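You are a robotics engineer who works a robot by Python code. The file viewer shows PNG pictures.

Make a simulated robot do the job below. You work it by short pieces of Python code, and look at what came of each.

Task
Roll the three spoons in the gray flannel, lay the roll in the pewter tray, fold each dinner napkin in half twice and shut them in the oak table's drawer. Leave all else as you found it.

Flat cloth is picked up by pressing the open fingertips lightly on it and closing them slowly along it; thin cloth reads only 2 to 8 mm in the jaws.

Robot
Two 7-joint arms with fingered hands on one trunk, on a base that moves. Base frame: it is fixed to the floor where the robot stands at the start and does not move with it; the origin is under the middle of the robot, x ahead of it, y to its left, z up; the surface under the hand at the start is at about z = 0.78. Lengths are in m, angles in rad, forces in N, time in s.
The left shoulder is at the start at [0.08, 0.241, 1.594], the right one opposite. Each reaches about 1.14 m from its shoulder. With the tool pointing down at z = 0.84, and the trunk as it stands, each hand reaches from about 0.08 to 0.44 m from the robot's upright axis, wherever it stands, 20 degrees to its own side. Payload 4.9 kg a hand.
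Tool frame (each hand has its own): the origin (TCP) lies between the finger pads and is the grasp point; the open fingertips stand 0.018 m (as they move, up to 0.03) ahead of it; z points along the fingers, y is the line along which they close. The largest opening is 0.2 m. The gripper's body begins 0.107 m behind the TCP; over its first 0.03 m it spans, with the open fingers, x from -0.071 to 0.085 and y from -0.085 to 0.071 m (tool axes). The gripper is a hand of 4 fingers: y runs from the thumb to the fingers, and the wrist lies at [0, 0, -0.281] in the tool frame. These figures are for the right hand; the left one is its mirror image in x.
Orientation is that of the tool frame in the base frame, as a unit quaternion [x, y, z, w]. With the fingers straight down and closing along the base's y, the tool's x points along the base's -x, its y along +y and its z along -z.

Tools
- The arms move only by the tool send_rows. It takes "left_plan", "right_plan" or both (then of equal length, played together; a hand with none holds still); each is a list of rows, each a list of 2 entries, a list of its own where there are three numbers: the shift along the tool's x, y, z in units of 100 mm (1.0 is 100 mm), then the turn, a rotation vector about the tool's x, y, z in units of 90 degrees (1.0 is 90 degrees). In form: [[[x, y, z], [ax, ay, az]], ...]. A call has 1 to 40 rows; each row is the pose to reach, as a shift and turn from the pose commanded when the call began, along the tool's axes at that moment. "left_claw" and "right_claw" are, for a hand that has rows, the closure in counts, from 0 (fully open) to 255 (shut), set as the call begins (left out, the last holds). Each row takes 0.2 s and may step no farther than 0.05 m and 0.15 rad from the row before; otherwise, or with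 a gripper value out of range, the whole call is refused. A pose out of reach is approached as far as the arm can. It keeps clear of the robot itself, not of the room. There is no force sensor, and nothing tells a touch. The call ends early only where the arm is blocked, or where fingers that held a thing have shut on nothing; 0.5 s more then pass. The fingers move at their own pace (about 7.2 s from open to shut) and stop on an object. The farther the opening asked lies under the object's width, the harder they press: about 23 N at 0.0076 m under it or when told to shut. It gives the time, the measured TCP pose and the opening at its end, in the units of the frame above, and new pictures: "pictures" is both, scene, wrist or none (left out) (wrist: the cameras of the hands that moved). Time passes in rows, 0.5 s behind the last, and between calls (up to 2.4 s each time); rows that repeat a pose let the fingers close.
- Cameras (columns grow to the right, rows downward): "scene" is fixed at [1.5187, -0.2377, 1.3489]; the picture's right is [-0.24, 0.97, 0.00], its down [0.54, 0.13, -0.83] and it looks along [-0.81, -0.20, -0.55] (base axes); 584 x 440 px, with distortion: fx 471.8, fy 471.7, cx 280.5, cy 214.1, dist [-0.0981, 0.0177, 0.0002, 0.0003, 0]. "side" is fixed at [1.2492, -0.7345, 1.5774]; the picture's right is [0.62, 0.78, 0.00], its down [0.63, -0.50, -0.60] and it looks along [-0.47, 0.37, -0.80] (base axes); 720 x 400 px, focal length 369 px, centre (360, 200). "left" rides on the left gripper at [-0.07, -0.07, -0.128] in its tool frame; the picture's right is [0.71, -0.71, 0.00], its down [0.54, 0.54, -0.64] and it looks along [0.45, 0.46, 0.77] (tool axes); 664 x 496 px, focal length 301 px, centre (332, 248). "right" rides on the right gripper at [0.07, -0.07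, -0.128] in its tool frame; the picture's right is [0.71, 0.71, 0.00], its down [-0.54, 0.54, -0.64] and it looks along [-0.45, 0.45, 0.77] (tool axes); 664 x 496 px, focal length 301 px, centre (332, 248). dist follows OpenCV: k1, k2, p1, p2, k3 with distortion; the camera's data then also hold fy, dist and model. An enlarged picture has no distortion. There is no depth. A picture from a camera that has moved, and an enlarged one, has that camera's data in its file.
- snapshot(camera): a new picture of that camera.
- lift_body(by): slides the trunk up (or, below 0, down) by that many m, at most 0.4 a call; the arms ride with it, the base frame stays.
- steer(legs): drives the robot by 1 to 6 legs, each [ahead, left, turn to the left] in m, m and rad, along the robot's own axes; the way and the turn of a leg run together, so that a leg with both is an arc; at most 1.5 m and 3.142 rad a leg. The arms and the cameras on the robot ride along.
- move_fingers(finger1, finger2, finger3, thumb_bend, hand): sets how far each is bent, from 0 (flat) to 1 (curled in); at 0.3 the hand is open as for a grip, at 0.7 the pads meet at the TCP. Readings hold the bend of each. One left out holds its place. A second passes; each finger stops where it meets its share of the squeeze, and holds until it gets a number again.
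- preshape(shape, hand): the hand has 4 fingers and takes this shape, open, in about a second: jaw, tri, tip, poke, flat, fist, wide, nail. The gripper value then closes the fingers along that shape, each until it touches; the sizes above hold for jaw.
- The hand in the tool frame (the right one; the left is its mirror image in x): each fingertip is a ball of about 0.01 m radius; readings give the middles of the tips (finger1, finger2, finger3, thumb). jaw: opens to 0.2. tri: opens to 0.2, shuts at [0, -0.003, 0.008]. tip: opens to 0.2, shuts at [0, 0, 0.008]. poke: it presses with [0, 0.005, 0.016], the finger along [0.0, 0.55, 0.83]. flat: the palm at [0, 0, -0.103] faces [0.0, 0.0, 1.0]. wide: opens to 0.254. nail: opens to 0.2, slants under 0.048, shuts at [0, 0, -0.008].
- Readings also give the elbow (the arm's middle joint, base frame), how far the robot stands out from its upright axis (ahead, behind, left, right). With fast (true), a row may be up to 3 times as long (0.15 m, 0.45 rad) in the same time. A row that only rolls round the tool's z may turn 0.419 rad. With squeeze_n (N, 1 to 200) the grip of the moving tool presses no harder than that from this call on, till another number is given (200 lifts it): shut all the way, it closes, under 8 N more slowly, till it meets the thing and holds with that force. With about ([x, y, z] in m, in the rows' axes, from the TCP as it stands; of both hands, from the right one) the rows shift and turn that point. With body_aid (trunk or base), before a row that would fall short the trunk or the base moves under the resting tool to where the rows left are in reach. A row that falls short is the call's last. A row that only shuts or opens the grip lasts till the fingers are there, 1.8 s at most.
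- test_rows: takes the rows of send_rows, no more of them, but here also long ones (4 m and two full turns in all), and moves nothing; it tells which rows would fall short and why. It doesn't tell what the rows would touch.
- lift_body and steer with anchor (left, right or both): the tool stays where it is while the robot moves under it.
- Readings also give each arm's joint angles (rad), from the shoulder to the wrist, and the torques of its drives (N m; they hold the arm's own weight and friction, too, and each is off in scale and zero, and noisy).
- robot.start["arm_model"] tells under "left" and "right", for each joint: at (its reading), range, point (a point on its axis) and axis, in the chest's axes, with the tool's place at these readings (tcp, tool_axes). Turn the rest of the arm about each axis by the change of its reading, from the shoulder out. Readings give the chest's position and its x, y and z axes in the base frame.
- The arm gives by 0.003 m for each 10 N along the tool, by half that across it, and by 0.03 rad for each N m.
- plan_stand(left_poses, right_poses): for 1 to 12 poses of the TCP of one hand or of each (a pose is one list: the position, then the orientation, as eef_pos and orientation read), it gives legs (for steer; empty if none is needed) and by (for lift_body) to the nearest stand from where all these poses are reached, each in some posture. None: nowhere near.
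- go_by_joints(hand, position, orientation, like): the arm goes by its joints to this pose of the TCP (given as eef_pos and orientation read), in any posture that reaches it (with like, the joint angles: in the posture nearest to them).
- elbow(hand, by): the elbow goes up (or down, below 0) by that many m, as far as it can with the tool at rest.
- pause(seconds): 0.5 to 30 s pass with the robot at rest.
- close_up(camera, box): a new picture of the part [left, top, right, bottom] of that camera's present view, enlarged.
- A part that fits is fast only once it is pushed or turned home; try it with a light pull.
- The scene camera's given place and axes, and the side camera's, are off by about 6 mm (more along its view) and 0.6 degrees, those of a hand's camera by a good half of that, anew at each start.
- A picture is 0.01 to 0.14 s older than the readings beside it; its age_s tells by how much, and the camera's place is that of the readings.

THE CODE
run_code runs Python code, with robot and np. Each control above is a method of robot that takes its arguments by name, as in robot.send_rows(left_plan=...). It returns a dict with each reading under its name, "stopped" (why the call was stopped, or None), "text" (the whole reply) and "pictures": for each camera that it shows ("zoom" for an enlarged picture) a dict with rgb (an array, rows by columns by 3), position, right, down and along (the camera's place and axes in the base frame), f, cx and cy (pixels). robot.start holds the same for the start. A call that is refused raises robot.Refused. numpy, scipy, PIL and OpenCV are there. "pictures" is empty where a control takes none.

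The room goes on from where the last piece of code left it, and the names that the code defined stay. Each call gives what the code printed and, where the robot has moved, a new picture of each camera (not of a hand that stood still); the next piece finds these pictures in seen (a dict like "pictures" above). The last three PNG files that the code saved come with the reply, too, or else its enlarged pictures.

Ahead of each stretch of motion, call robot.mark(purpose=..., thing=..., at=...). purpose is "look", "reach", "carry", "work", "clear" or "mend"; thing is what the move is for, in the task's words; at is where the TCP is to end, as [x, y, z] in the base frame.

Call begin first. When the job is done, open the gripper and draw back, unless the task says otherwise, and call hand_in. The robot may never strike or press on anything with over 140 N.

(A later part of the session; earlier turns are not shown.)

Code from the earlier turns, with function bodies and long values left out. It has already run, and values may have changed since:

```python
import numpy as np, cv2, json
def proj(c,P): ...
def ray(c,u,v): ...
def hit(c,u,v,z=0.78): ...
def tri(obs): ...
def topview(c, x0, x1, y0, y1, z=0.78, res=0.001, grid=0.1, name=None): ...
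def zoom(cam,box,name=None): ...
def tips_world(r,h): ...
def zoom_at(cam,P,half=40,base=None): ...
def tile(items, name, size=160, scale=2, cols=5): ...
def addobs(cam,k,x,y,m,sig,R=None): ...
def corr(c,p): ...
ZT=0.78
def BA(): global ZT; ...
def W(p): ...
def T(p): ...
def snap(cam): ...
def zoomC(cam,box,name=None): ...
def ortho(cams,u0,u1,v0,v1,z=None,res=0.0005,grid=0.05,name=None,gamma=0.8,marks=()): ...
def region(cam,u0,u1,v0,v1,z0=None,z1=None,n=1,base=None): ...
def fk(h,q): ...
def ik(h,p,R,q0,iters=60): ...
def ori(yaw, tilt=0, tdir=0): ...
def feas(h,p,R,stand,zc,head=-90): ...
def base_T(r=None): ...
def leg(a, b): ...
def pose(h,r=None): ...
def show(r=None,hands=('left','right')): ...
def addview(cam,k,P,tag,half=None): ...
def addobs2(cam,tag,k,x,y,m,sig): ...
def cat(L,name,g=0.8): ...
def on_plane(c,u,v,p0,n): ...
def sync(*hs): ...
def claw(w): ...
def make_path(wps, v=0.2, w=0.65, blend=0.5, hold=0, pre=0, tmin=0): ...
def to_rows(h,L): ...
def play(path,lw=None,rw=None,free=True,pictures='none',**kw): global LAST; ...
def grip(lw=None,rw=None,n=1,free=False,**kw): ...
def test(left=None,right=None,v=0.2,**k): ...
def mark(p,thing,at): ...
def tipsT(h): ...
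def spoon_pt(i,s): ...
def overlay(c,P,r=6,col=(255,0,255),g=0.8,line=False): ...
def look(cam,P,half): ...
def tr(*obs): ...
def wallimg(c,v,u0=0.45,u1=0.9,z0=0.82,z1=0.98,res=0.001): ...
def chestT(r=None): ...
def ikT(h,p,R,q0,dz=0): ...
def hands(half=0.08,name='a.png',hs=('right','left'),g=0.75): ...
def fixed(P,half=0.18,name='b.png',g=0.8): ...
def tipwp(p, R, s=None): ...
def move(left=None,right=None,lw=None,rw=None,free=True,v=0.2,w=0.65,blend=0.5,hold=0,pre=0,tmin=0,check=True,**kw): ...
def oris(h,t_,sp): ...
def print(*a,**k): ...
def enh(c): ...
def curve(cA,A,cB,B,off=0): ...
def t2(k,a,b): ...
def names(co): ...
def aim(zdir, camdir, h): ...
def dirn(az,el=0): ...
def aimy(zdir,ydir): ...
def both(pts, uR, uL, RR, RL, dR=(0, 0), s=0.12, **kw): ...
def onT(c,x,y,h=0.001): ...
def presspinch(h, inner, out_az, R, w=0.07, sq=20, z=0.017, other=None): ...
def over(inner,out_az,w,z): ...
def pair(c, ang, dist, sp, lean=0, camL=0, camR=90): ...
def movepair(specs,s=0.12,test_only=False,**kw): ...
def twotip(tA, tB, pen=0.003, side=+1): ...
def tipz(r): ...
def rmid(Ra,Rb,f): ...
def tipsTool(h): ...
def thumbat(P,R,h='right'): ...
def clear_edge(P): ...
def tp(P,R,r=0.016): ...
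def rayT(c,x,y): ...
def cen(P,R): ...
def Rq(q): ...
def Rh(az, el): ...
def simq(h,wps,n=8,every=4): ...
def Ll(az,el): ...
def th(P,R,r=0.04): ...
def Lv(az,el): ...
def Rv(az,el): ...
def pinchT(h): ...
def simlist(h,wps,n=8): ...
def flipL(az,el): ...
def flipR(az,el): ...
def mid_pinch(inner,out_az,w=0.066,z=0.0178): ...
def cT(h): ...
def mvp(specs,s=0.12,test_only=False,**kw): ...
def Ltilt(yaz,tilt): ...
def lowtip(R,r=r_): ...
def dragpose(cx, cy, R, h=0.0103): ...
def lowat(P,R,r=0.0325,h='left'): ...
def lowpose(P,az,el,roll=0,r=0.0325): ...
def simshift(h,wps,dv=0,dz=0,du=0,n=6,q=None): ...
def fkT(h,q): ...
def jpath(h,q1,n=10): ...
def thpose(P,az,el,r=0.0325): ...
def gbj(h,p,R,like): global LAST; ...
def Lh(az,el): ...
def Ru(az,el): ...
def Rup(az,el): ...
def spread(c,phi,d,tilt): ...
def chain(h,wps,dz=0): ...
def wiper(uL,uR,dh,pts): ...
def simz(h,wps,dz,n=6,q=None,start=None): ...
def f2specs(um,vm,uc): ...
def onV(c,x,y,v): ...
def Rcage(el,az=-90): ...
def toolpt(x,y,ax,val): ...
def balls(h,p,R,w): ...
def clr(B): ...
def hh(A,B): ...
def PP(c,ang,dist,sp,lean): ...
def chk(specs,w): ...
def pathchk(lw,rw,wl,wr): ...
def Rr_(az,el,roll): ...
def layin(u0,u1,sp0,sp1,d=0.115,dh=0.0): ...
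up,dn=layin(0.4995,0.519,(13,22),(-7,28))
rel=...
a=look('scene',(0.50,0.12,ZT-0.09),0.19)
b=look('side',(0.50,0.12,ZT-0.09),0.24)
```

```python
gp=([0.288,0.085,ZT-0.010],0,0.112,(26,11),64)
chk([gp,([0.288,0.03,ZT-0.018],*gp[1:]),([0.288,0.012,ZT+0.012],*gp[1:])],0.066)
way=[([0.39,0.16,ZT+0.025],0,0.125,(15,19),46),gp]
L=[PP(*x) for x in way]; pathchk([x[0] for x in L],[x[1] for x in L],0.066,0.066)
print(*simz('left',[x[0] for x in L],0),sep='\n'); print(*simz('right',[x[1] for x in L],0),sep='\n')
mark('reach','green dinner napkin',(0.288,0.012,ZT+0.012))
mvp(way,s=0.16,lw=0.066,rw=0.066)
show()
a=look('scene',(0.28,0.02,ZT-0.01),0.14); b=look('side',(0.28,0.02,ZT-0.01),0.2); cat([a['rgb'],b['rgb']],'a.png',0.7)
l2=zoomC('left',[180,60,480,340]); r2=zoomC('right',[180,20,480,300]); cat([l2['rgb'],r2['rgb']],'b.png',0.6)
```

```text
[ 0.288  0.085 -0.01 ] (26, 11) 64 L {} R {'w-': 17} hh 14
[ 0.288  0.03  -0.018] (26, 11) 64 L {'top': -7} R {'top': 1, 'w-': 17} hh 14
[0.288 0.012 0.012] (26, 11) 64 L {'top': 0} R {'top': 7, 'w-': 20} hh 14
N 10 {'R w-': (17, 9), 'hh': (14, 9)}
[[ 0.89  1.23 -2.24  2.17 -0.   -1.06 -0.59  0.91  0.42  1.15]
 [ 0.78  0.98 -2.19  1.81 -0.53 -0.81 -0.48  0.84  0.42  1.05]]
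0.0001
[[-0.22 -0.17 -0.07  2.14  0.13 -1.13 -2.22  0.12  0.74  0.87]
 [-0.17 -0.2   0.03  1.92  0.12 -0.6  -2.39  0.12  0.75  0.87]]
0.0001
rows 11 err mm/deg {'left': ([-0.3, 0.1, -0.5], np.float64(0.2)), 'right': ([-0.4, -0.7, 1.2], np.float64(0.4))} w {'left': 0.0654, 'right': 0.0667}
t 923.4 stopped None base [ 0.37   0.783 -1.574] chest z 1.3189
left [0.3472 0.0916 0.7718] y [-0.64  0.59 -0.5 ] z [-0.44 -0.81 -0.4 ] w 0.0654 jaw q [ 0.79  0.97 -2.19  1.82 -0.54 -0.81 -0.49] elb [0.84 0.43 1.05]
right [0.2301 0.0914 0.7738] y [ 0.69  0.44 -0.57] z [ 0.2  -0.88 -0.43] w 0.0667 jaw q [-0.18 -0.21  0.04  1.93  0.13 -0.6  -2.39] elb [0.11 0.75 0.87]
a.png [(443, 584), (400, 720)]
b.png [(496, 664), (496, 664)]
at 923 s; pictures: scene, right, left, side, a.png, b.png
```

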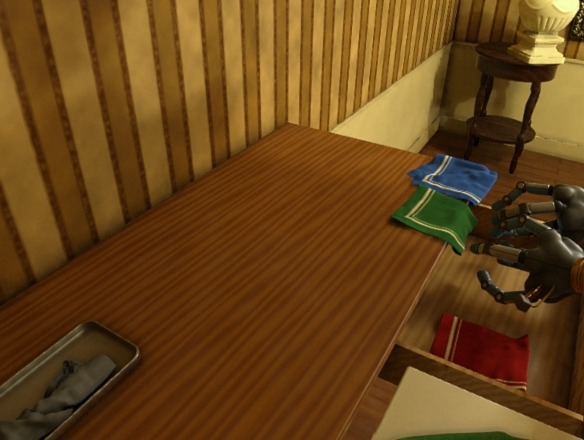

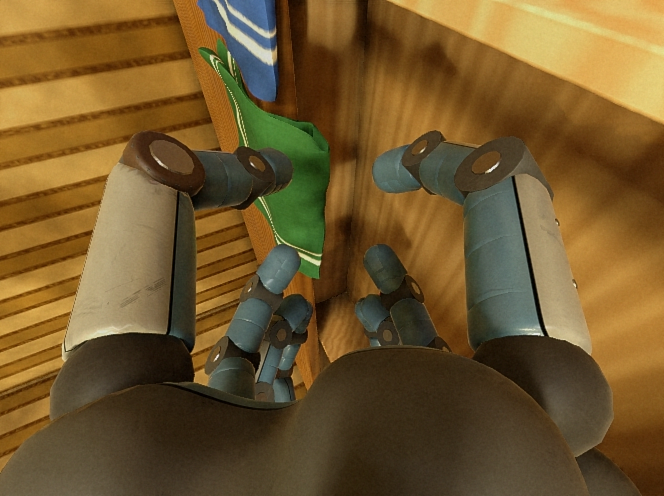

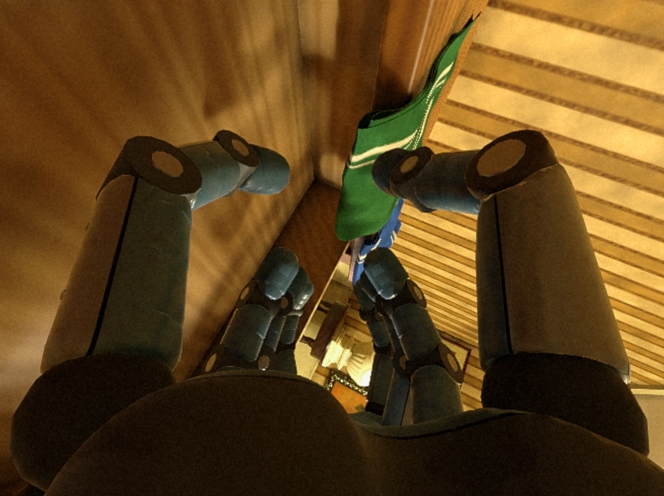

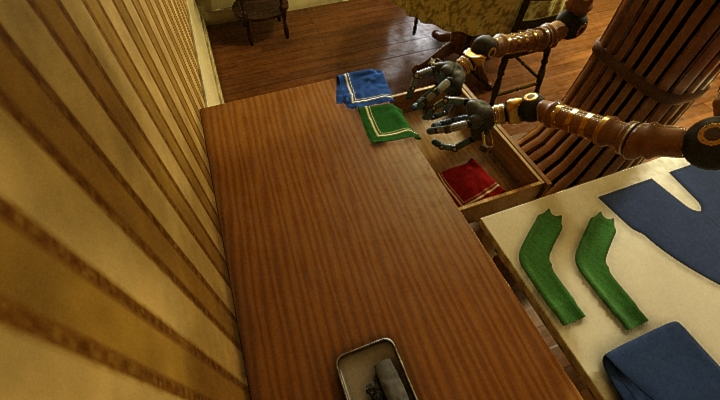

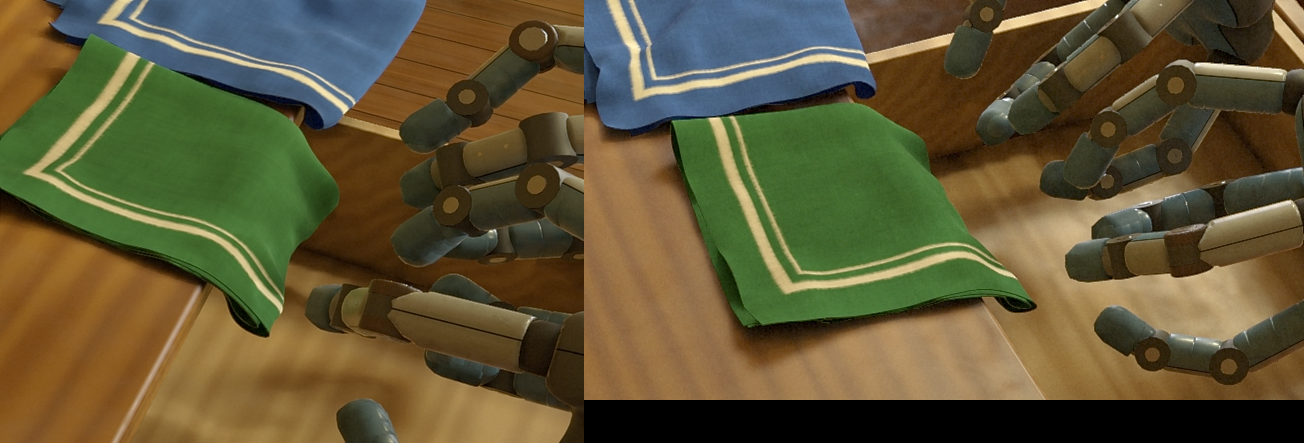

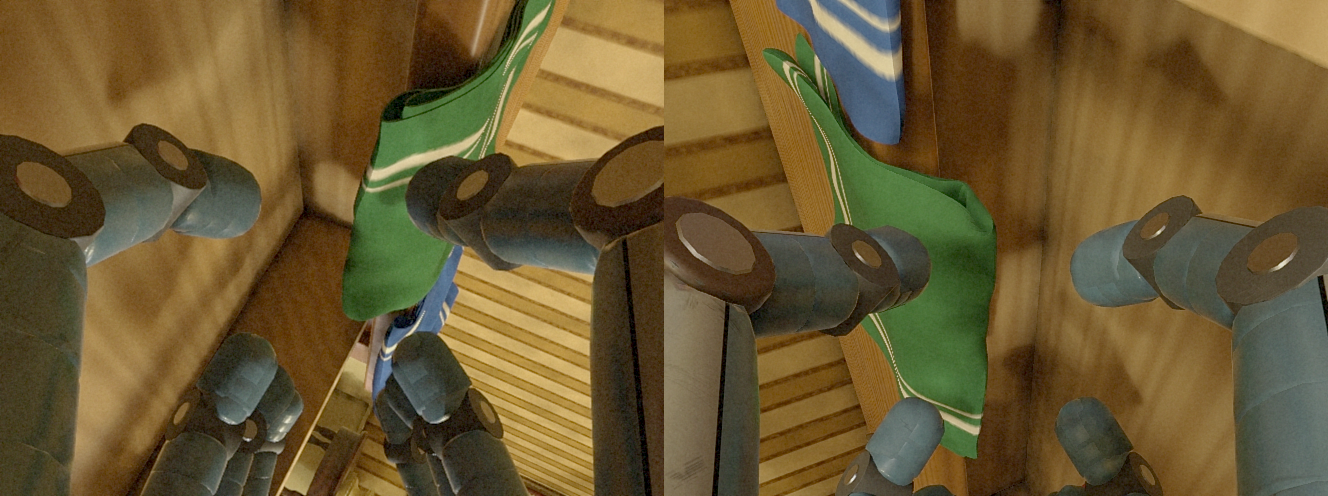

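```python
tr((r2,312,458),(l2,383,121),(a,270,333))
_=curve(r2,[(318,415),(323,345),(329,290),(332,250),(330,222)],l2,[(383,121),(366,180),(353,230),(343,290),(344,312),(355,320)])
_=curve(r2,[(318,415),(323,345),(329,290),(332,250),(330,222),(304,185),(270,178),(230,168),(195,150)],a,[(283,310),(287,270),(300,240),(325,218),(339,198),(337,183),(320,160),(305,135),(290,117),(260,108)])
print(tipsT('left')-[0,0,ZT]); print(tipsT('right')-[0,0,ZT])
```

```text
[ 0.3661  0.0357 -0.0175] err 0.6
(318, 415) [ 0.33    0.0341 -0.0231] 0.0
(323, 345) [ 0.2858  0.0282 -0.0295] 0.0
(329, 290) [ 0.2493  0.0333 -0.0304] 0.0
(332, 250) [ 0.2336  0.0288 -0.0334] 0.5
(330, 222) [ 0.2243  0.024  -0.0352] 0.2
(318, 415) [ 0.3296  0.0345 -0.0229] 0.1
(323, 345) [ 0.2858  0.0281 -0.0294] 0.2
(329, 290) [ 0.2554  0.0266 -0.0335] 0.0
(332, 250) [ 0.2302  0.0331 -0.0318] 0.1
(330, 222) [ 0.2169  0.0345 -0.0305] 0.0
(304, 185) [ 0.2035  0.0293 -0.0233] 0.2
(270, 178) [ 0.2034  0.02   -0.0142] 0.1
(230, 168) [ 0.2021  0.0098 -0.0032] 0.1
(195, 150) [ 0.2014 -0.0069  0.0046] 0.1
[[ 0.37142882  0.08646702 -0.04303301]
 [ 0.31622271  0.11163451 -0.03159913]
 [ 0.31705598  0.08346452  0.02223559]
 [ 0.371122    0.05934451  0.0106878 ]]
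[[ 0.20295974  0.09183457 -0.0386964 ]
 [ 0.26187737  0.10299622 -0.03365455]
 [ 0.26140435  0.07690877  0.021202  ]
 [ 0.20160516  0.06552727  0.01597435]]
at 923 s; pictures: none, as the robot has not moved
```

```python
def tipsat(spec,w):
    L=PP(*spec); out=[]
    for (p,R) in L:
        r_=max(w/2+0.01,0.013); t=np.array([[r_,0,.008],[0,r_,.008],[-r_,0,.008],[0,-r_,.008]])@R.T+p-[0,0,ZT]; out.append(t[np.argsort(t[:,2])])
    return out
def G(v_,h_,ln=72): return ([0.288,v_,ZT+h_],0,0.125,(14,13),ln)
for spec,w_ in [(G(0.05,-0.013),0.08),(G(0.006,-0.013),0.08),(G(0.012,-0.006),0.064),(G(0.015,0.001),0.044),(G(0.014,0.009),0.022),(G(0.011,0.017),0.0)]:
    chk([spec],w_); t=tipsat(spec,w_); print(np.round(t[0].ravel(),3)); print(np.round(t[1].ravel(),3))
```

```text
[ 0.288  0.05  -0.013] (14, 13) 72 L {'top': 23} R {'top': 24, 'w-': 5} hh 7
[ 0.385  0.053 -0.049  0.316  0.069 -0.044  0.385  0.031  0.018  0.316  0.047  0.023]
[ 0.191  0.053 -0.049  0.26   0.068 -0.044  0.191  0.032  0.018  0.26   0.047  0.023]
[ 0.288  0.006 -0.013] (14, 13) 72 L {'top': 7} R {'top': 7, 'w-': 5} hh 7
[ 0.385  0.009 -0.049  0.316  0.025 -0.044  0.385 -0.013  0.018  0.316  0.003  0.023]
[ 0.191  0.009 -0.049  0.26   0.024 -0.044  0.191 -0.012  0.018  0.26   0.003  0.023]
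[ 0.288  0.012 -0.006] (14, 13) 72 L {'top': 5} R {'top': 5, 'w-': 9} hh 15
[ 0.379  0.014 -0.036  0.322  0.028 -0.032  0.379 -0.004  0.02   0.322  0.01   0.024]
[ 0.197  0.015 -0.036  0.254  0.028 -0.032  0.197 -0.004  0.02   0.254  0.009  0.024]
[0.288 0.015 0.001] (14, 13) 72 L {'top': 4} R {'top': 4, 'w-': 14} hh 24
[ 0.372  0.017 -0.022  0.329  0.027 -0.019  0.372  0.003  0.021  0.329  0.013  0.024]
[ 0.203  0.017 -0.022  0.248  0.027 -0.019  0.203  0.003  0.021  0.248  0.013  0.024]
[0.288 0.014 0.009] (14, 13) 72 L {'top': 2} R {'top': 2, 'w-': 21} hh 34
[ 0.365  0.015 -0.006  0.336  0.022 -0.004  0.365  0.006  0.022  0.336  0.013  0.024]
[ 0.211  0.015 -0.006  0.24   0.022 -0.004  0.211  0.006  0.022  0.24   0.013  0.024]
[0.288 0.011 0.017] (14, 13) 72 L {'top': 1} R {'top': 1} hh 45
[0.359 0.012 0.008 0.342 0.016 0.009 0.359 0.006 0.025 0.342 0.01  0.026]
[0.217 0.012 0.008 0.234 0.016 0.009 0.217 0.006 0.025 0.234 0.01  0.026]
at 923 s; pictures: none, as the robot has not moved
```

```python
r=snap('right'); onT(r,400,3,-0.032); onT(r,660,119,-0.032)
def G(v_,h_,ln=71): return ([0.289,v_,ZT+h_],0,0.125,(16,11.5),ln)
chk([G(0.055,-0.013),G(0.005,-0.013)],0.08)
mvp([G(0.055,-0.013),G(0.005,-0.013)],s=0.05,lw=0.08,rw=0.08,free=False)
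print(tipsT('left')-[0,0,ZT]); print(tipsT('right')-[0,0,ZT])
a=look('scene',(0.28,0.02,ZT-0.01),0.14); b=look('side',(0.28,0.02,ZT-0.01),0.2); cat([a['rgb'],b['rgb']],'a.png',0.7)
l2=zoomC('left',[180,90,480,340]); r2=zoomC('right',[180,90,480,340]); cat([l2['rgb'],r2['rgb']],'b.png',0.55)
```

```text
[0.1332 0.0871]
[0.1328 0.1697]
[ 0.289  0.055 -0.013] (16, 11.5) 71 L {} R {'w-': 7} hh 8
[ 0.289  0.005 -0.013] (16, 11.5) 71 L {'top': 6} R {'top': 7, 'w-': 7} hh 8
rows 11 err mm/deg {'left': ([0.3, 0.4, 0.0], np.float64(0.3)), 'right': ([-0.3, 0.0, 0.5], np.float64(0.6))} w {'left': 0.0794, 'right': 0.0803}
[[ 0.38529471  0.00811759 -0.04784585]
 [ 0.31780841  0.02677899 -0.04335352]
 [ 0.31704498  0.00337363  0.02262031]
 [ 0.38484901 -0.01507755  0.01693013]]
[[ 0.19222857  0.00937058 -0.04815877]
 [ 0.25940813  0.02193718 -0.04313516]
 [ 0.26158444  0.00044044  0.02332847]
 [ 0.19151954 -0.01309512  0.01904376]]
a.png [(443, 584), (400, 720)]
b.png [(496, 664), (496, 664)]
at 926 s; pictures: scene, right, left, side, a.png, b.png
```

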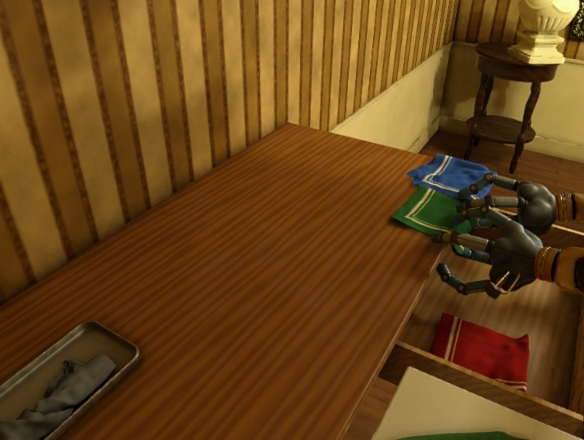

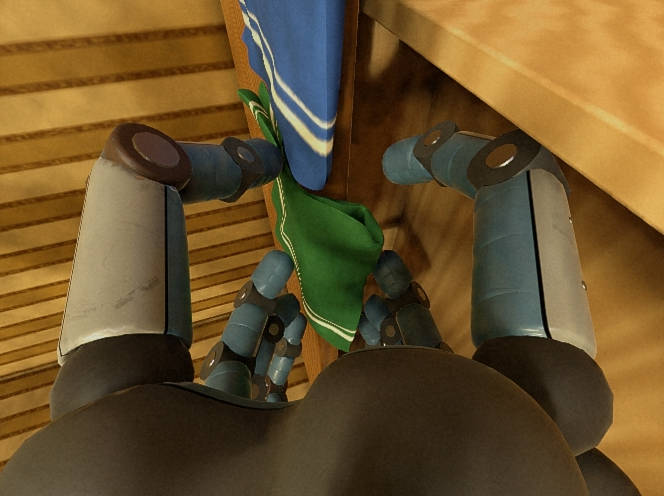

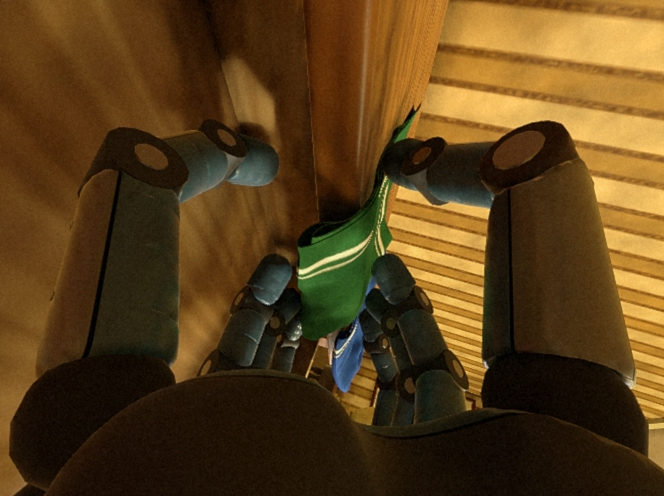

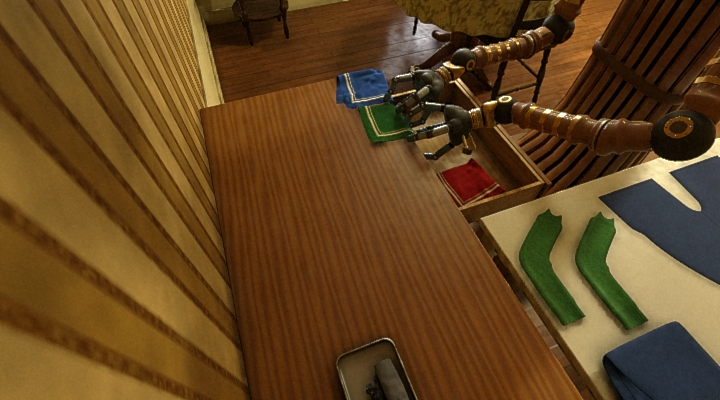

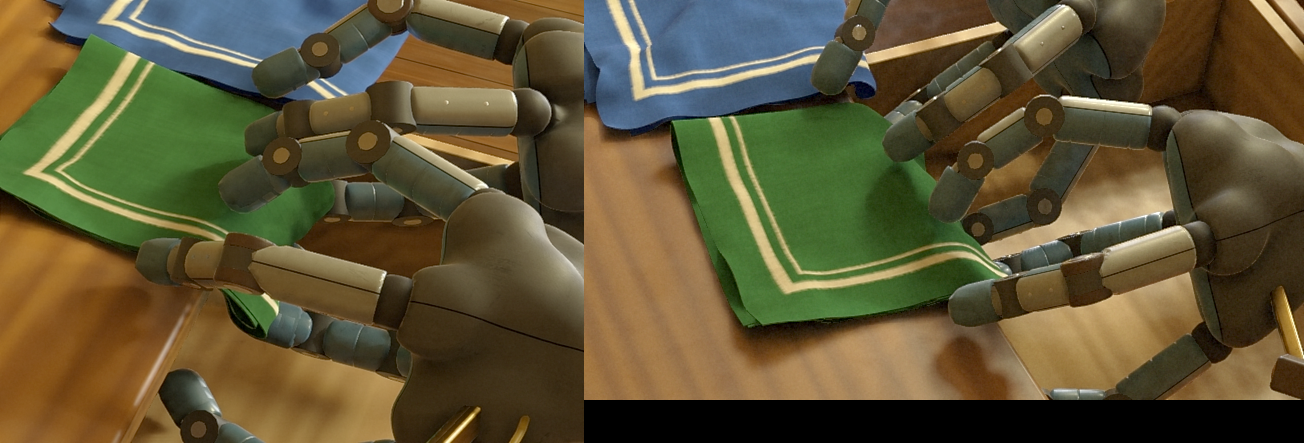

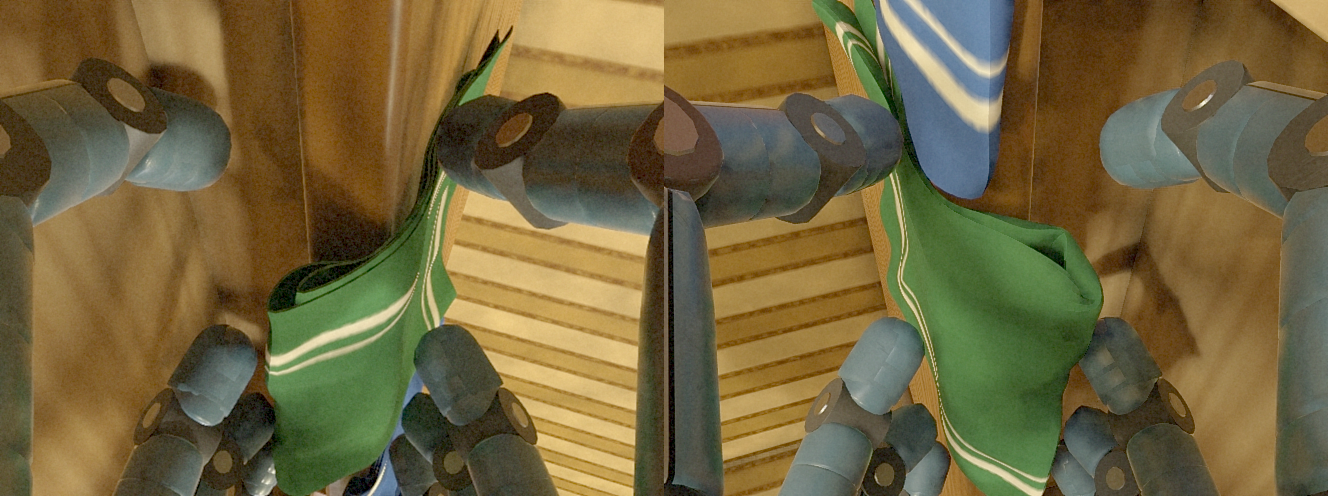

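```python
mark('work','green dinner napkin',(0.289,0.012,ZT+0.017))
mvp([G(0.0105,-0.006),G(0.014,0.002)],s=0.05,lw=0.044,rw=0.044,tmin=1.6,blend=0.3,free=False)
print(tipsT('left')-[0,0,ZT]); print(tipsT('right')-[0,0,ZT])
a=look('scene',(0.28,0.02,ZT-0.0),0.14); b=look('side',(0.28,0.02,ZT-0.0),0.2); cat([a['rgb'],b['rgb']],'a.png',0.7)
l2=zoomC('left',[180,90,480,340]); r2=zoomC('right',[180,90,480,340]); cat([l2['rgb'],r2['rgb']],'b.png',0.55)
```

```text
rows 8 err mm/deg {'left': ([0.1, -0.2, -0.1], np.float64(0.2)), 'right': ([-0.6, -0.2, 0.3], np.float64(0.5))} w {'left': 0.044, 'right': 0.0381}
[[ 0.37472976  0.01482366 -0.02497961]
 [ 0.3309422   0.02699189 -0.01622324]
 [ 0.33002622  0.01267255  0.02491053]
 [ 0.37332757  0.00158707  0.02138974]]
[[ 0.20639955  0.01704338 -0.01731118]
 [ 0.24476659  0.02452363 -0.0147196 ]
 [ 0.24511069  0.01247264  0.02248249]
 [ 0.20771193  0.00387178  0.01935551]]
a.png [(443, 584), (400, 720)]
b.png [(496, 664), (496, 664)]
at 929 s; pictures: scene, right, left, side, a.png, b.png
```

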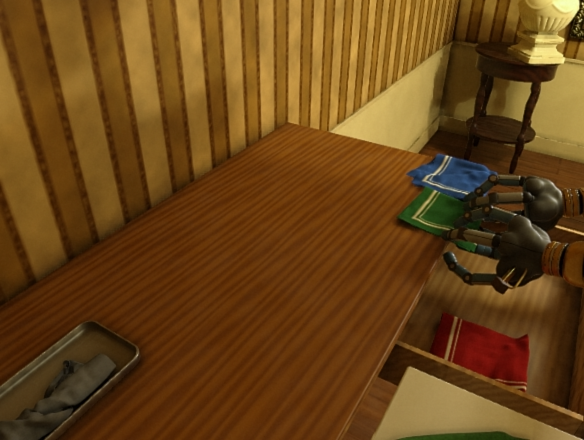

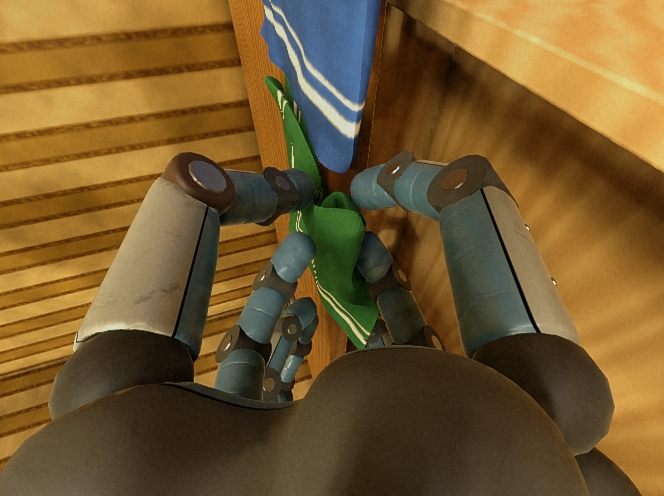

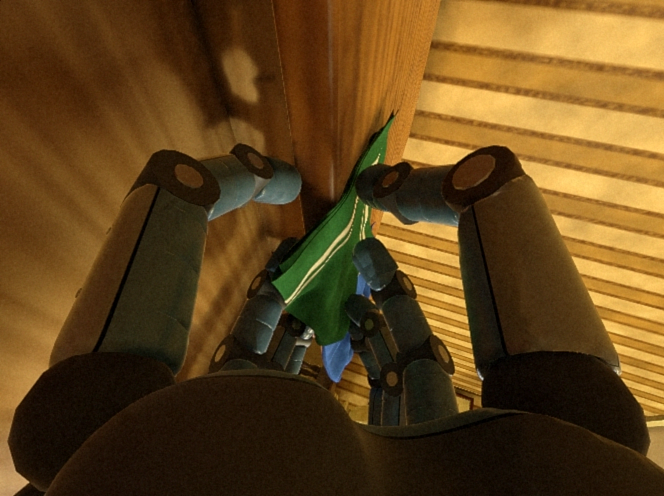

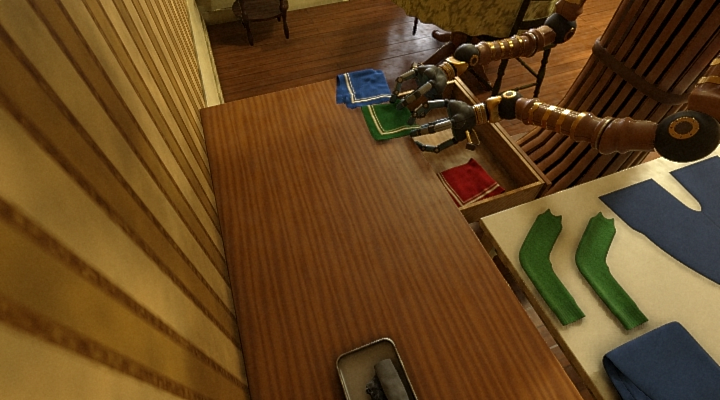

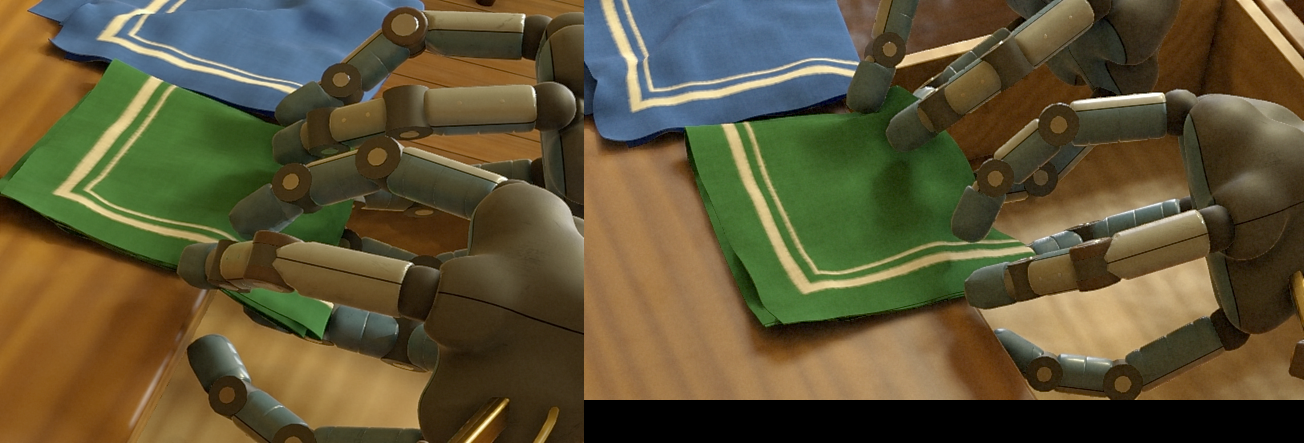

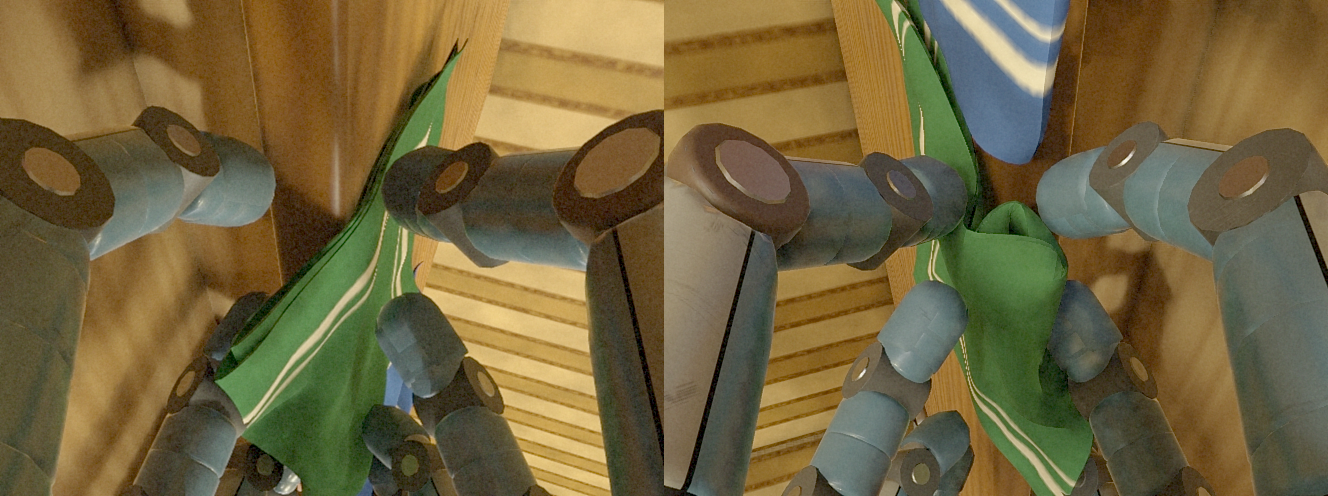

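```python
wl=[PP(*G(0.016,0.009))[0],PP(*G(0.017,0.016))[0]]; wr=[PP(*G(0.020,0.012))[1],PP(*G(0.022,0.022))[1]]
move(left=wl,right=wr,lw=0,v=0.05,tmin=1.8,blend=0.3,hold=1,squeeze_n=20,free=False)
print(tipsT('left')-[0,0,ZT]); print(tipsT('right')-[0,0,ZT])
a=look('scene',(0.28,0.02,ZT-0.0),0.14); b=look('side',(0.28,0.02,ZT-0.0),0.2); cat([a['rgb'],b['rgb']],'a.png',0.7)
l2=zoomC('left',[220,130,440,330]); r2=zoomC('right',[220,130,440,330]); cat([l2['rgb'],r2['rgb']],'b.png',0.55)
```

```text
rows 10 err mm/deg {'left': ([-0.3, 0.3, 0.6], np.float64(0.3)), 'right': ([0.1, -0.2, 0.2], np.float64(0.6))} w {'left': 0.0, 'right': 0.0428}
[[0.36317742 0.02478278 0.00784117]
 [0.34803832 0.01695705 0.00400508]
 [0.34236753 0.01263356 0.02201174]
 [0.35497517 0.0129437  0.02053485]]
[[ 0.20347024  0.02452317 -0.00177611]
 [ 0.24790235  0.03374898  0.00362499]
 [ 0.24877114  0.01869236  0.04503457]
 [ 0.20414649  0.01008356  0.04215383]]
a.png [(443, 584), (400, 720)]
b.png [(496, 664), (496, 664)]
at 931 s; pictures: scene, right, left, side, a.png, b.png
```

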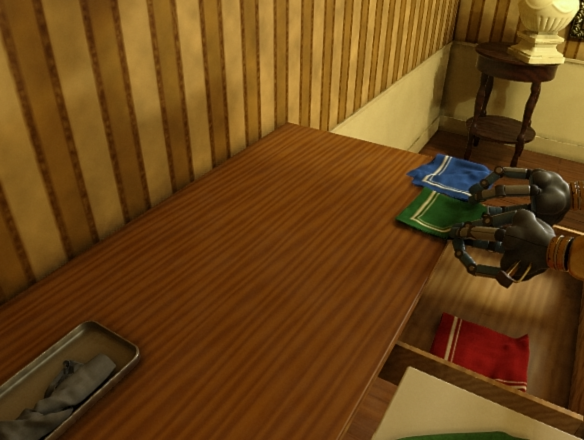

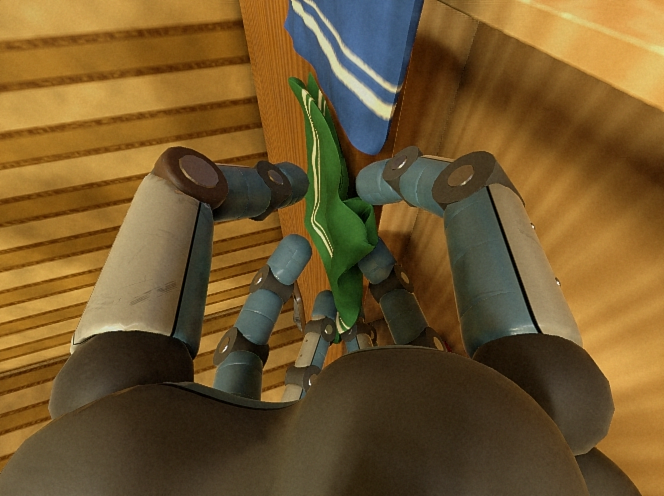

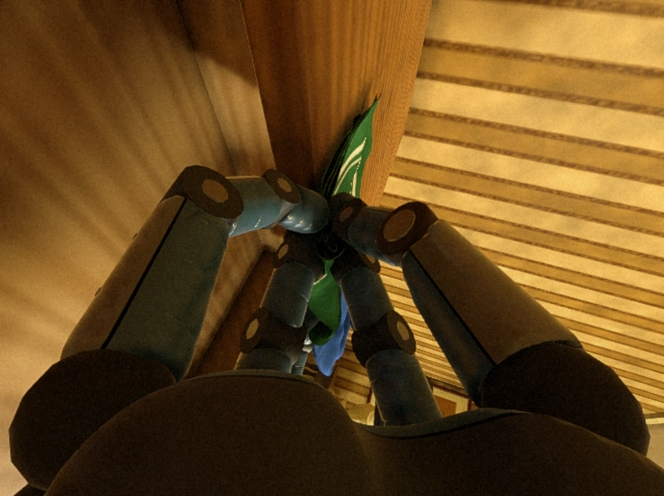

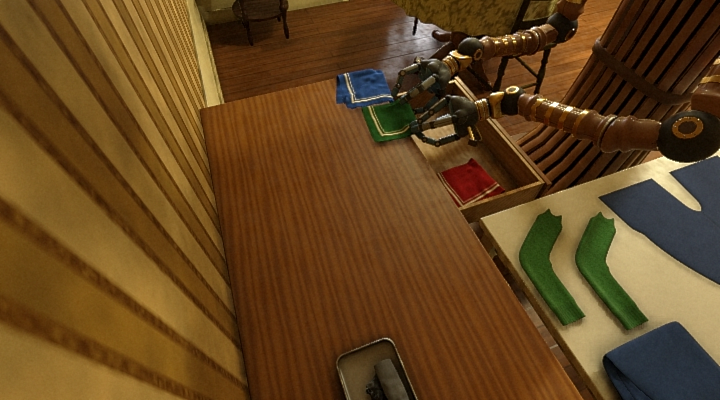

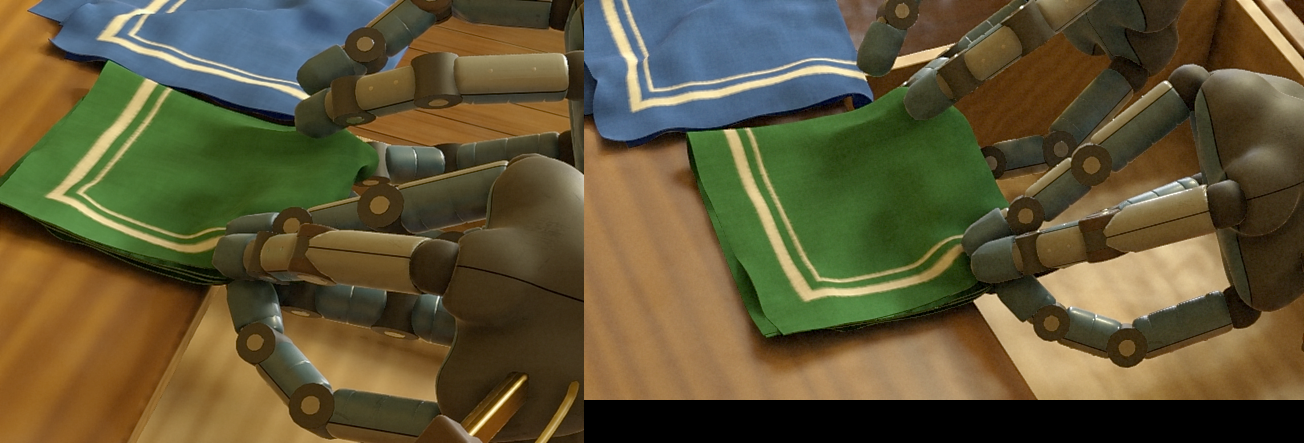

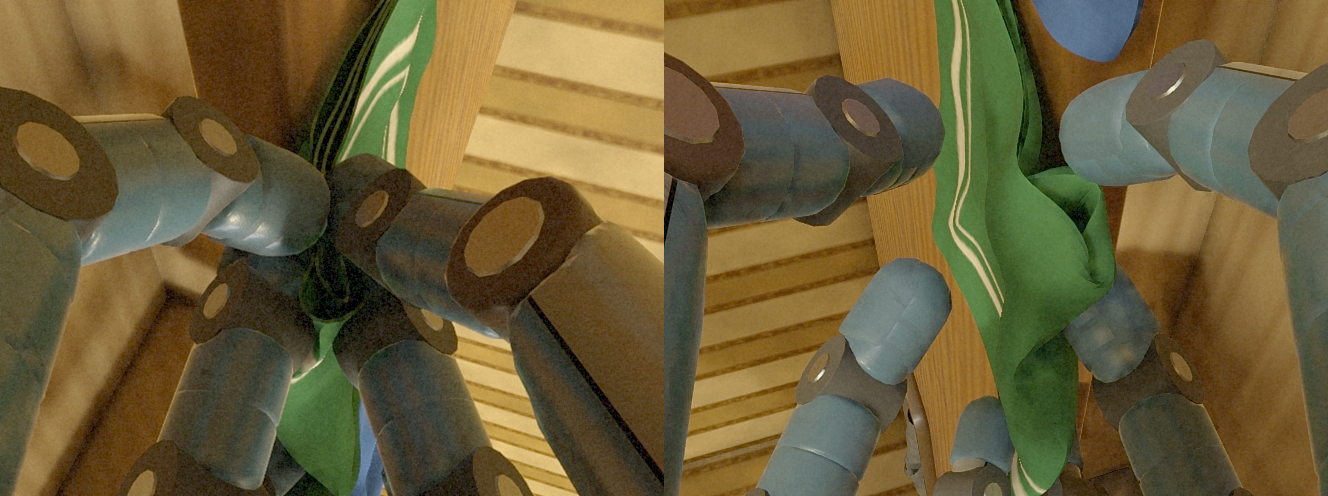

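```python
_=curve(r2,[(449,278),(435,308),(405,335),(395,380),(400,430)],a,[(340,128),(360,140),(376,148),(380,165),(366,178),(354,185),(353,200),(350,215)])
for uu in (0.205,0.215,0.225):
    for p in [(365,178),(400,170),(436,190),(448,250)]:
        o,d=rayT(r2,*p); print(uu,p,np.round(o+d*(uu-o[0])/d[0]-[0,0,ZT],3),end='; ')
    print()
a=look('scene',(0.23,0.03,ZT+0.01),0.07); b=look('side',(0.23,0.03,ZT+0.01),0.1); cat([a['rgb'],b['rgb']],'a.png',0.6)
```

```text
(449, 278) [0.2196 0.048  0.0068] 0.0
(435, 308) [0.2379 0.0422 0.0054] 0.0
(405, 335) [0.2343 0.0494 0.0159] 0.0
(395, 380) [0.2609 0.0449 0.0145] 0.1
(400, 430) [0.2807 0.0483 0.0136] 0.7
0.205 (365, 178) [0.205 0.029 0.019]; 0.205 (400, 170) [0.205 0.029 0.011]; 0.205 (436, 190) [0.205 0.037 0.007]; 0.205 (448, 250) [0.205 0.052 0.011]; 
0.215 (365, 178) [0.215 0.019 0.015]; 0.215 (400, 170) [0.215 0.019 0.007]; 0.215 (436, 190) [0.215 0.027 0.002]; 0.215 (448, 250) [0.215 0.044 0.006]; 
0.225 (365, 178) [0.225 0.009 0.011]; 0.225 (400, 170) [0.225 0.009 0.002]; 0.225 (436, 190) [ 0.225  0.018 -0.004]; 0.225 (448, 250) [0.225 0.037 0.001]; 
a.png [(443, 584), (400, 720)]
at 931 s; pictures: a.png
```

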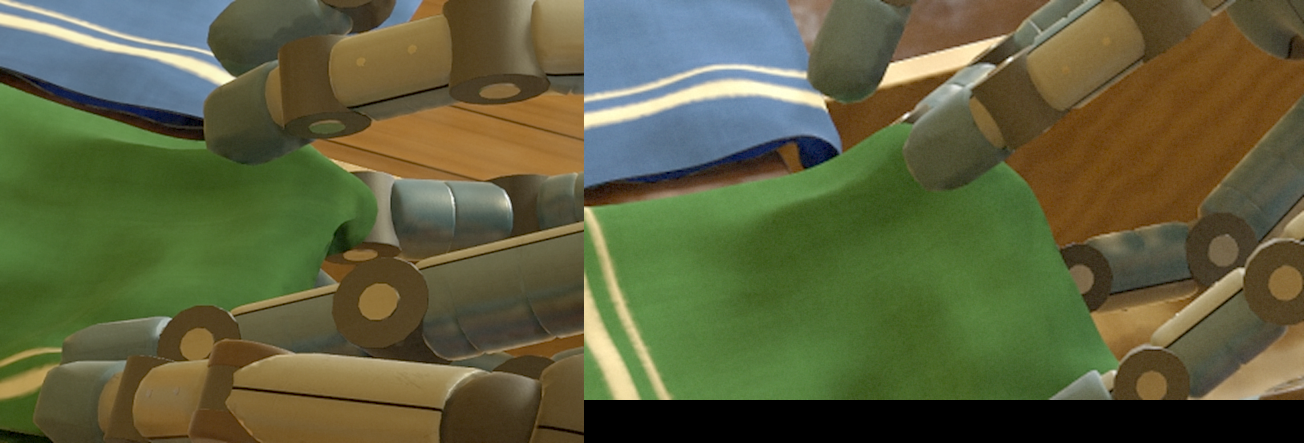

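```python
move(right=[PP(*G(0.018,0.018))[1]],rw=0,v=0.05,tmin=1.8,blend=0.3,hold=1,squeeze_n=20)
sync(); print(cT('left'),cT('right'))
a=look('scene',(0.28,0.0,ZT-0.0),0.15); b=look('side',(0.28,0.0,ZT-0.0),0.2); cat([a['rgb'],b['rgb']],'a.png',0.7)
l2=zoomC('left',[220,130,440,330]); r2=zoomC('right',[220,130,440,330]); cat([l2['rgb'],r2['rgb']],'b.png',0.55)
up,dn=layin(0.289,0.25,(16,11.5),(27,-6),d=0.125)
chk(up+dn,0)
rel=[([0.25,0.181,ZT-0.079],0,0.125,(27,-6),21),([0.251,0.203,ZT-0.068],0,0.125,(27,-6),16),([0.254,0.213,ZT-0.035],0,0.125,(27,-4),16)]; chk(rel,0.03)
```

```text
rows 10 err mm/deg {'right': ([-0.3, 0.4, 0.4], np.float64(0.5))} w {'right': 0.0034}
[0.35226607 0.01676595 0.01359821] [0.22623639 0.01773546 0.0177364 ]
a.png [(443, 584), (400, 720)]
b.png [(496, 664), (496, 664)]
[0.289 0.018 0.065] (16.0, 11.5) 46 L {} R {} hh 45
[0.281 0.035 0.112] (18.2, 8.0) 32 L {} R {} hh 44
[0.269 0.055 0.135] (21.5, 2.75) 18 L {} R {} hh 43
[0.254 0.038 0.105] (25.9, -4.25) 10 L {} R {} hh 40
[0.25  0.026 0.05 ] (27, -6.0) 10 L {} R {} hh 38
[0.25  0.034 0.032] (27, -6) 11 L {} R {} hh 38
[0.25  0.072 0.006] (27, -6) 14 L {} R {} hh 38
[ 0.25   0.118 -0.036] (27, -6) 18 L {} R {'w-': 22} hh 38
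[ 0.25   0.155 -0.066] (27, -6) 20 L {} R {'w-': 6} hh 38
[ 0.25   0.178 -0.08 ] (27, -6) 22 L {'floor': 16} R {'w-': 4, 'floor': 19} hh 38
[ 0.25   0.181 -0.079] (27, -6) 21 L {'front': 21, 'floor': 10} R {'w-': -3, 'front': 22, 'floor': 16} hh 27
[ 0.251  0.203 -0.068] (27, -6) 16 L {'front': 10, 'floor': 22} R {'w-': 2, 'front': 8} hh 27
[ 0.254  0.213 -0.035] (27, -4) 16 L {'front': 7} R {'w-': 16, 'front': 17} hh 29
at 935 s; pictures: scene, right, side, a.png, b.png
```

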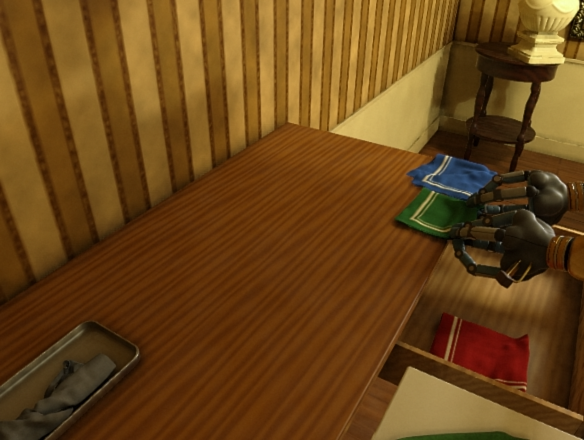

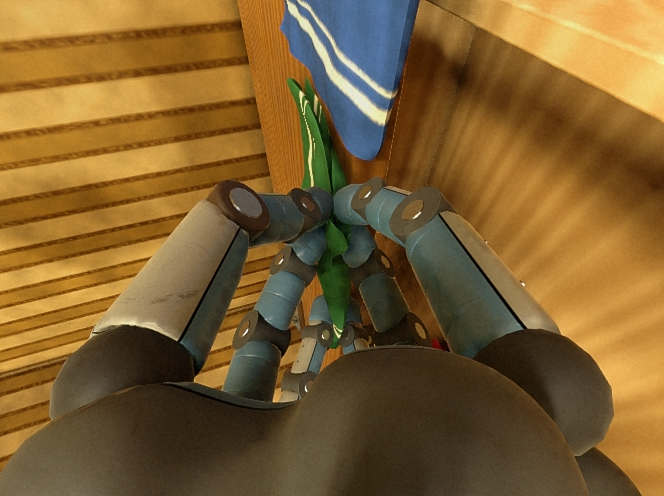

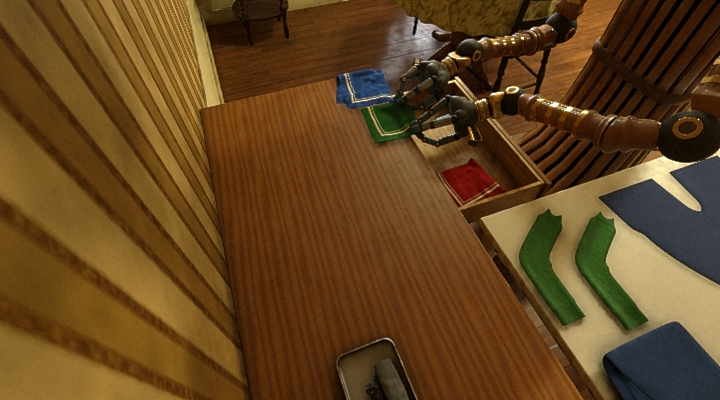

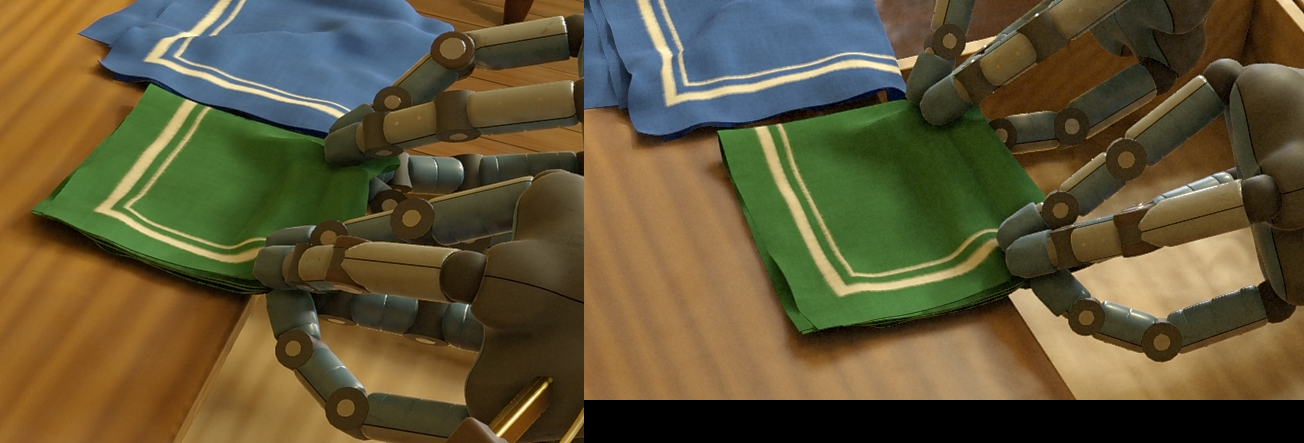

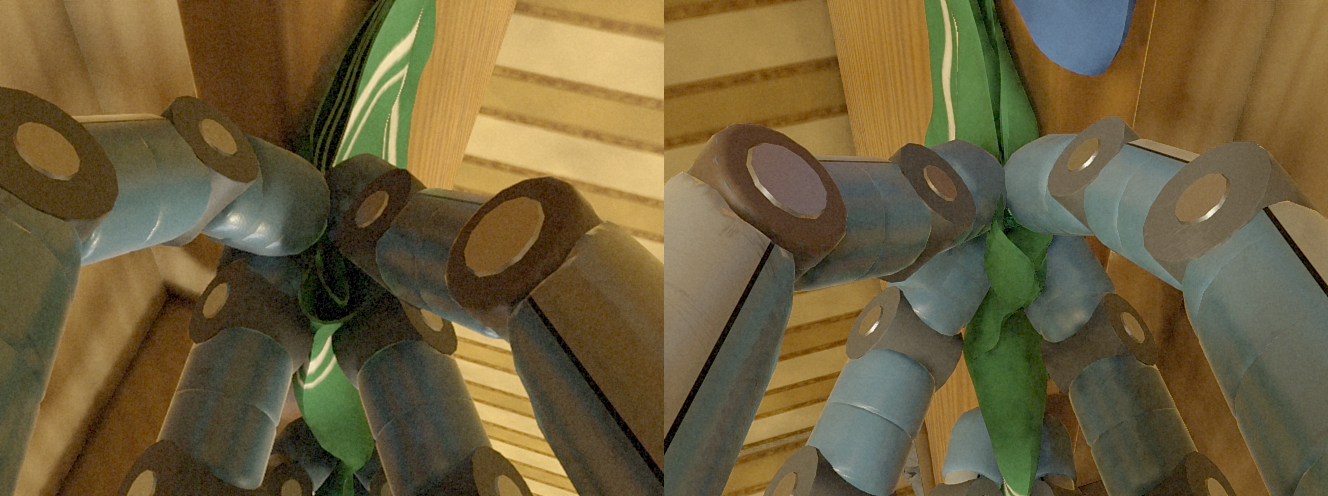

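```python
def GS(u_,v_,h_,sp,ln): return ([u_,v_,ZT+h_],0,0.125,sp,ln)
up=[GS(0.291,0.026,0.06,(16,11),52),GS(0.289,0.045,0.10,(18,8),34),GS(0.28,0.066,0.115,(22,2),18),GS(0.260,0.056,0.085,(26,-5),10),GS(0.255,0.048,0.036,(27,-7),10)]
dn=[GS(0.255,v_,h_,(27,-7),ln) for v_,h_,ln in [(0.054,0.020,11),(0.088,-0.004,14),(0.128,-0.042,18),(0.160,-0.068,20),(0.180,-0.080,21)]]
chk(up+dn,0); mvp(up+dn,test_only=True)
mark('carry','green dinner napkin',dn[-1][0])
mvp(up,s=0.10,w=0.5)
show(); print(cT('left'),cT('right'))
a=look('scene',(0.25,0.04,ZT-0.03),0.2); b=look('side',(0.25,0.04,ZT-0.03),0.26); cat([a['rgb'],b['rgb']],'a.png',0.7)
```

```text
[0.291 0.026 0.06 ] (16, 11) 52 L {} R {} hh 45
[0.289 0.045 0.1  ] (18, 8) 34 L {} R {} hh 44
[0.28  0.066 0.115] (22, 2) 18 L {} R {} hh 43
[0.26  0.056 0.085] (26, -5) 10 L {} R {} hh 39
[0.255 0.048 0.036] (27, -7) 10 L {} R {} hh 37
[0.255 0.054 0.02 ] (27, -7) 11 L {} R {} hh 37
[ 0.255  0.088 -0.004] (27, -7) 14 L {} R {} hh 37
[ 0.255  0.128 -0.042] (27, -7) 18 L {} R {'w-': 24} hh 37
[ 0.255  0.16  -0.068] (27, -7) 20 L {} R {'w-': 11} hh 37
[ 0.255  0.18  -0.08 ] (27, -7) 21 L {'floor': 16} R {'w-': 10, 'floor': 19} hh 37
TEST 18 every row is in reach
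left fingertips at the last pose, as now bent (base frame): [[0.726, 0.097, 0.696], [0.71, 0.102, 0.69], [0.7, 0.088, 0.7], [0.712, 0.084, 0.697]]
right fingertips at the last pose, as now bent (base frame): [[0.587, 0.141, 0.695], [0.604, 0.135, 0.694], [0.597, 0.119, 0.701], [0.582, 0.126, 0.703]]
rows 17 err mm/deg {'left': ([0.5, -0.0, -0.7], np.float64(0.2)), 'right': ([0.6, -0.4, 0.1], np.float64(0.1))} w {'left': 0.0, 'right': 0.0034}
t 939.1 stopped None base [ 0.37   0.783 -1.574] chest z 1.3192
left [0.3216 0.0492 0.8215] y [-0.63  0.75  0.2 ] z [-0.46 -0.15 -0.88] w 0.0 jaw q [ 0.53  1.28 -1.82  1.56  1.36 -0.84 -1.34] elb [0.79 0.31 1.18]
right [0.1941 0.049  0.8231] y [ 0.7   0.68 -0.21] z [-0.12 -0.17 -0.98] w 0.0034 jaw q [-0.23  0.44  0.08  1.65 -0.19 -1.92 -2.27] elb [0.17 0.48 0.93]
[0.31909014 0.05023454 0.03305169] [0.19224207 0.04800055 0.03586517]
a.png [(443, 584), (400, 720)]
at 940 s; pictures: scene, right, left, side, a.png
```

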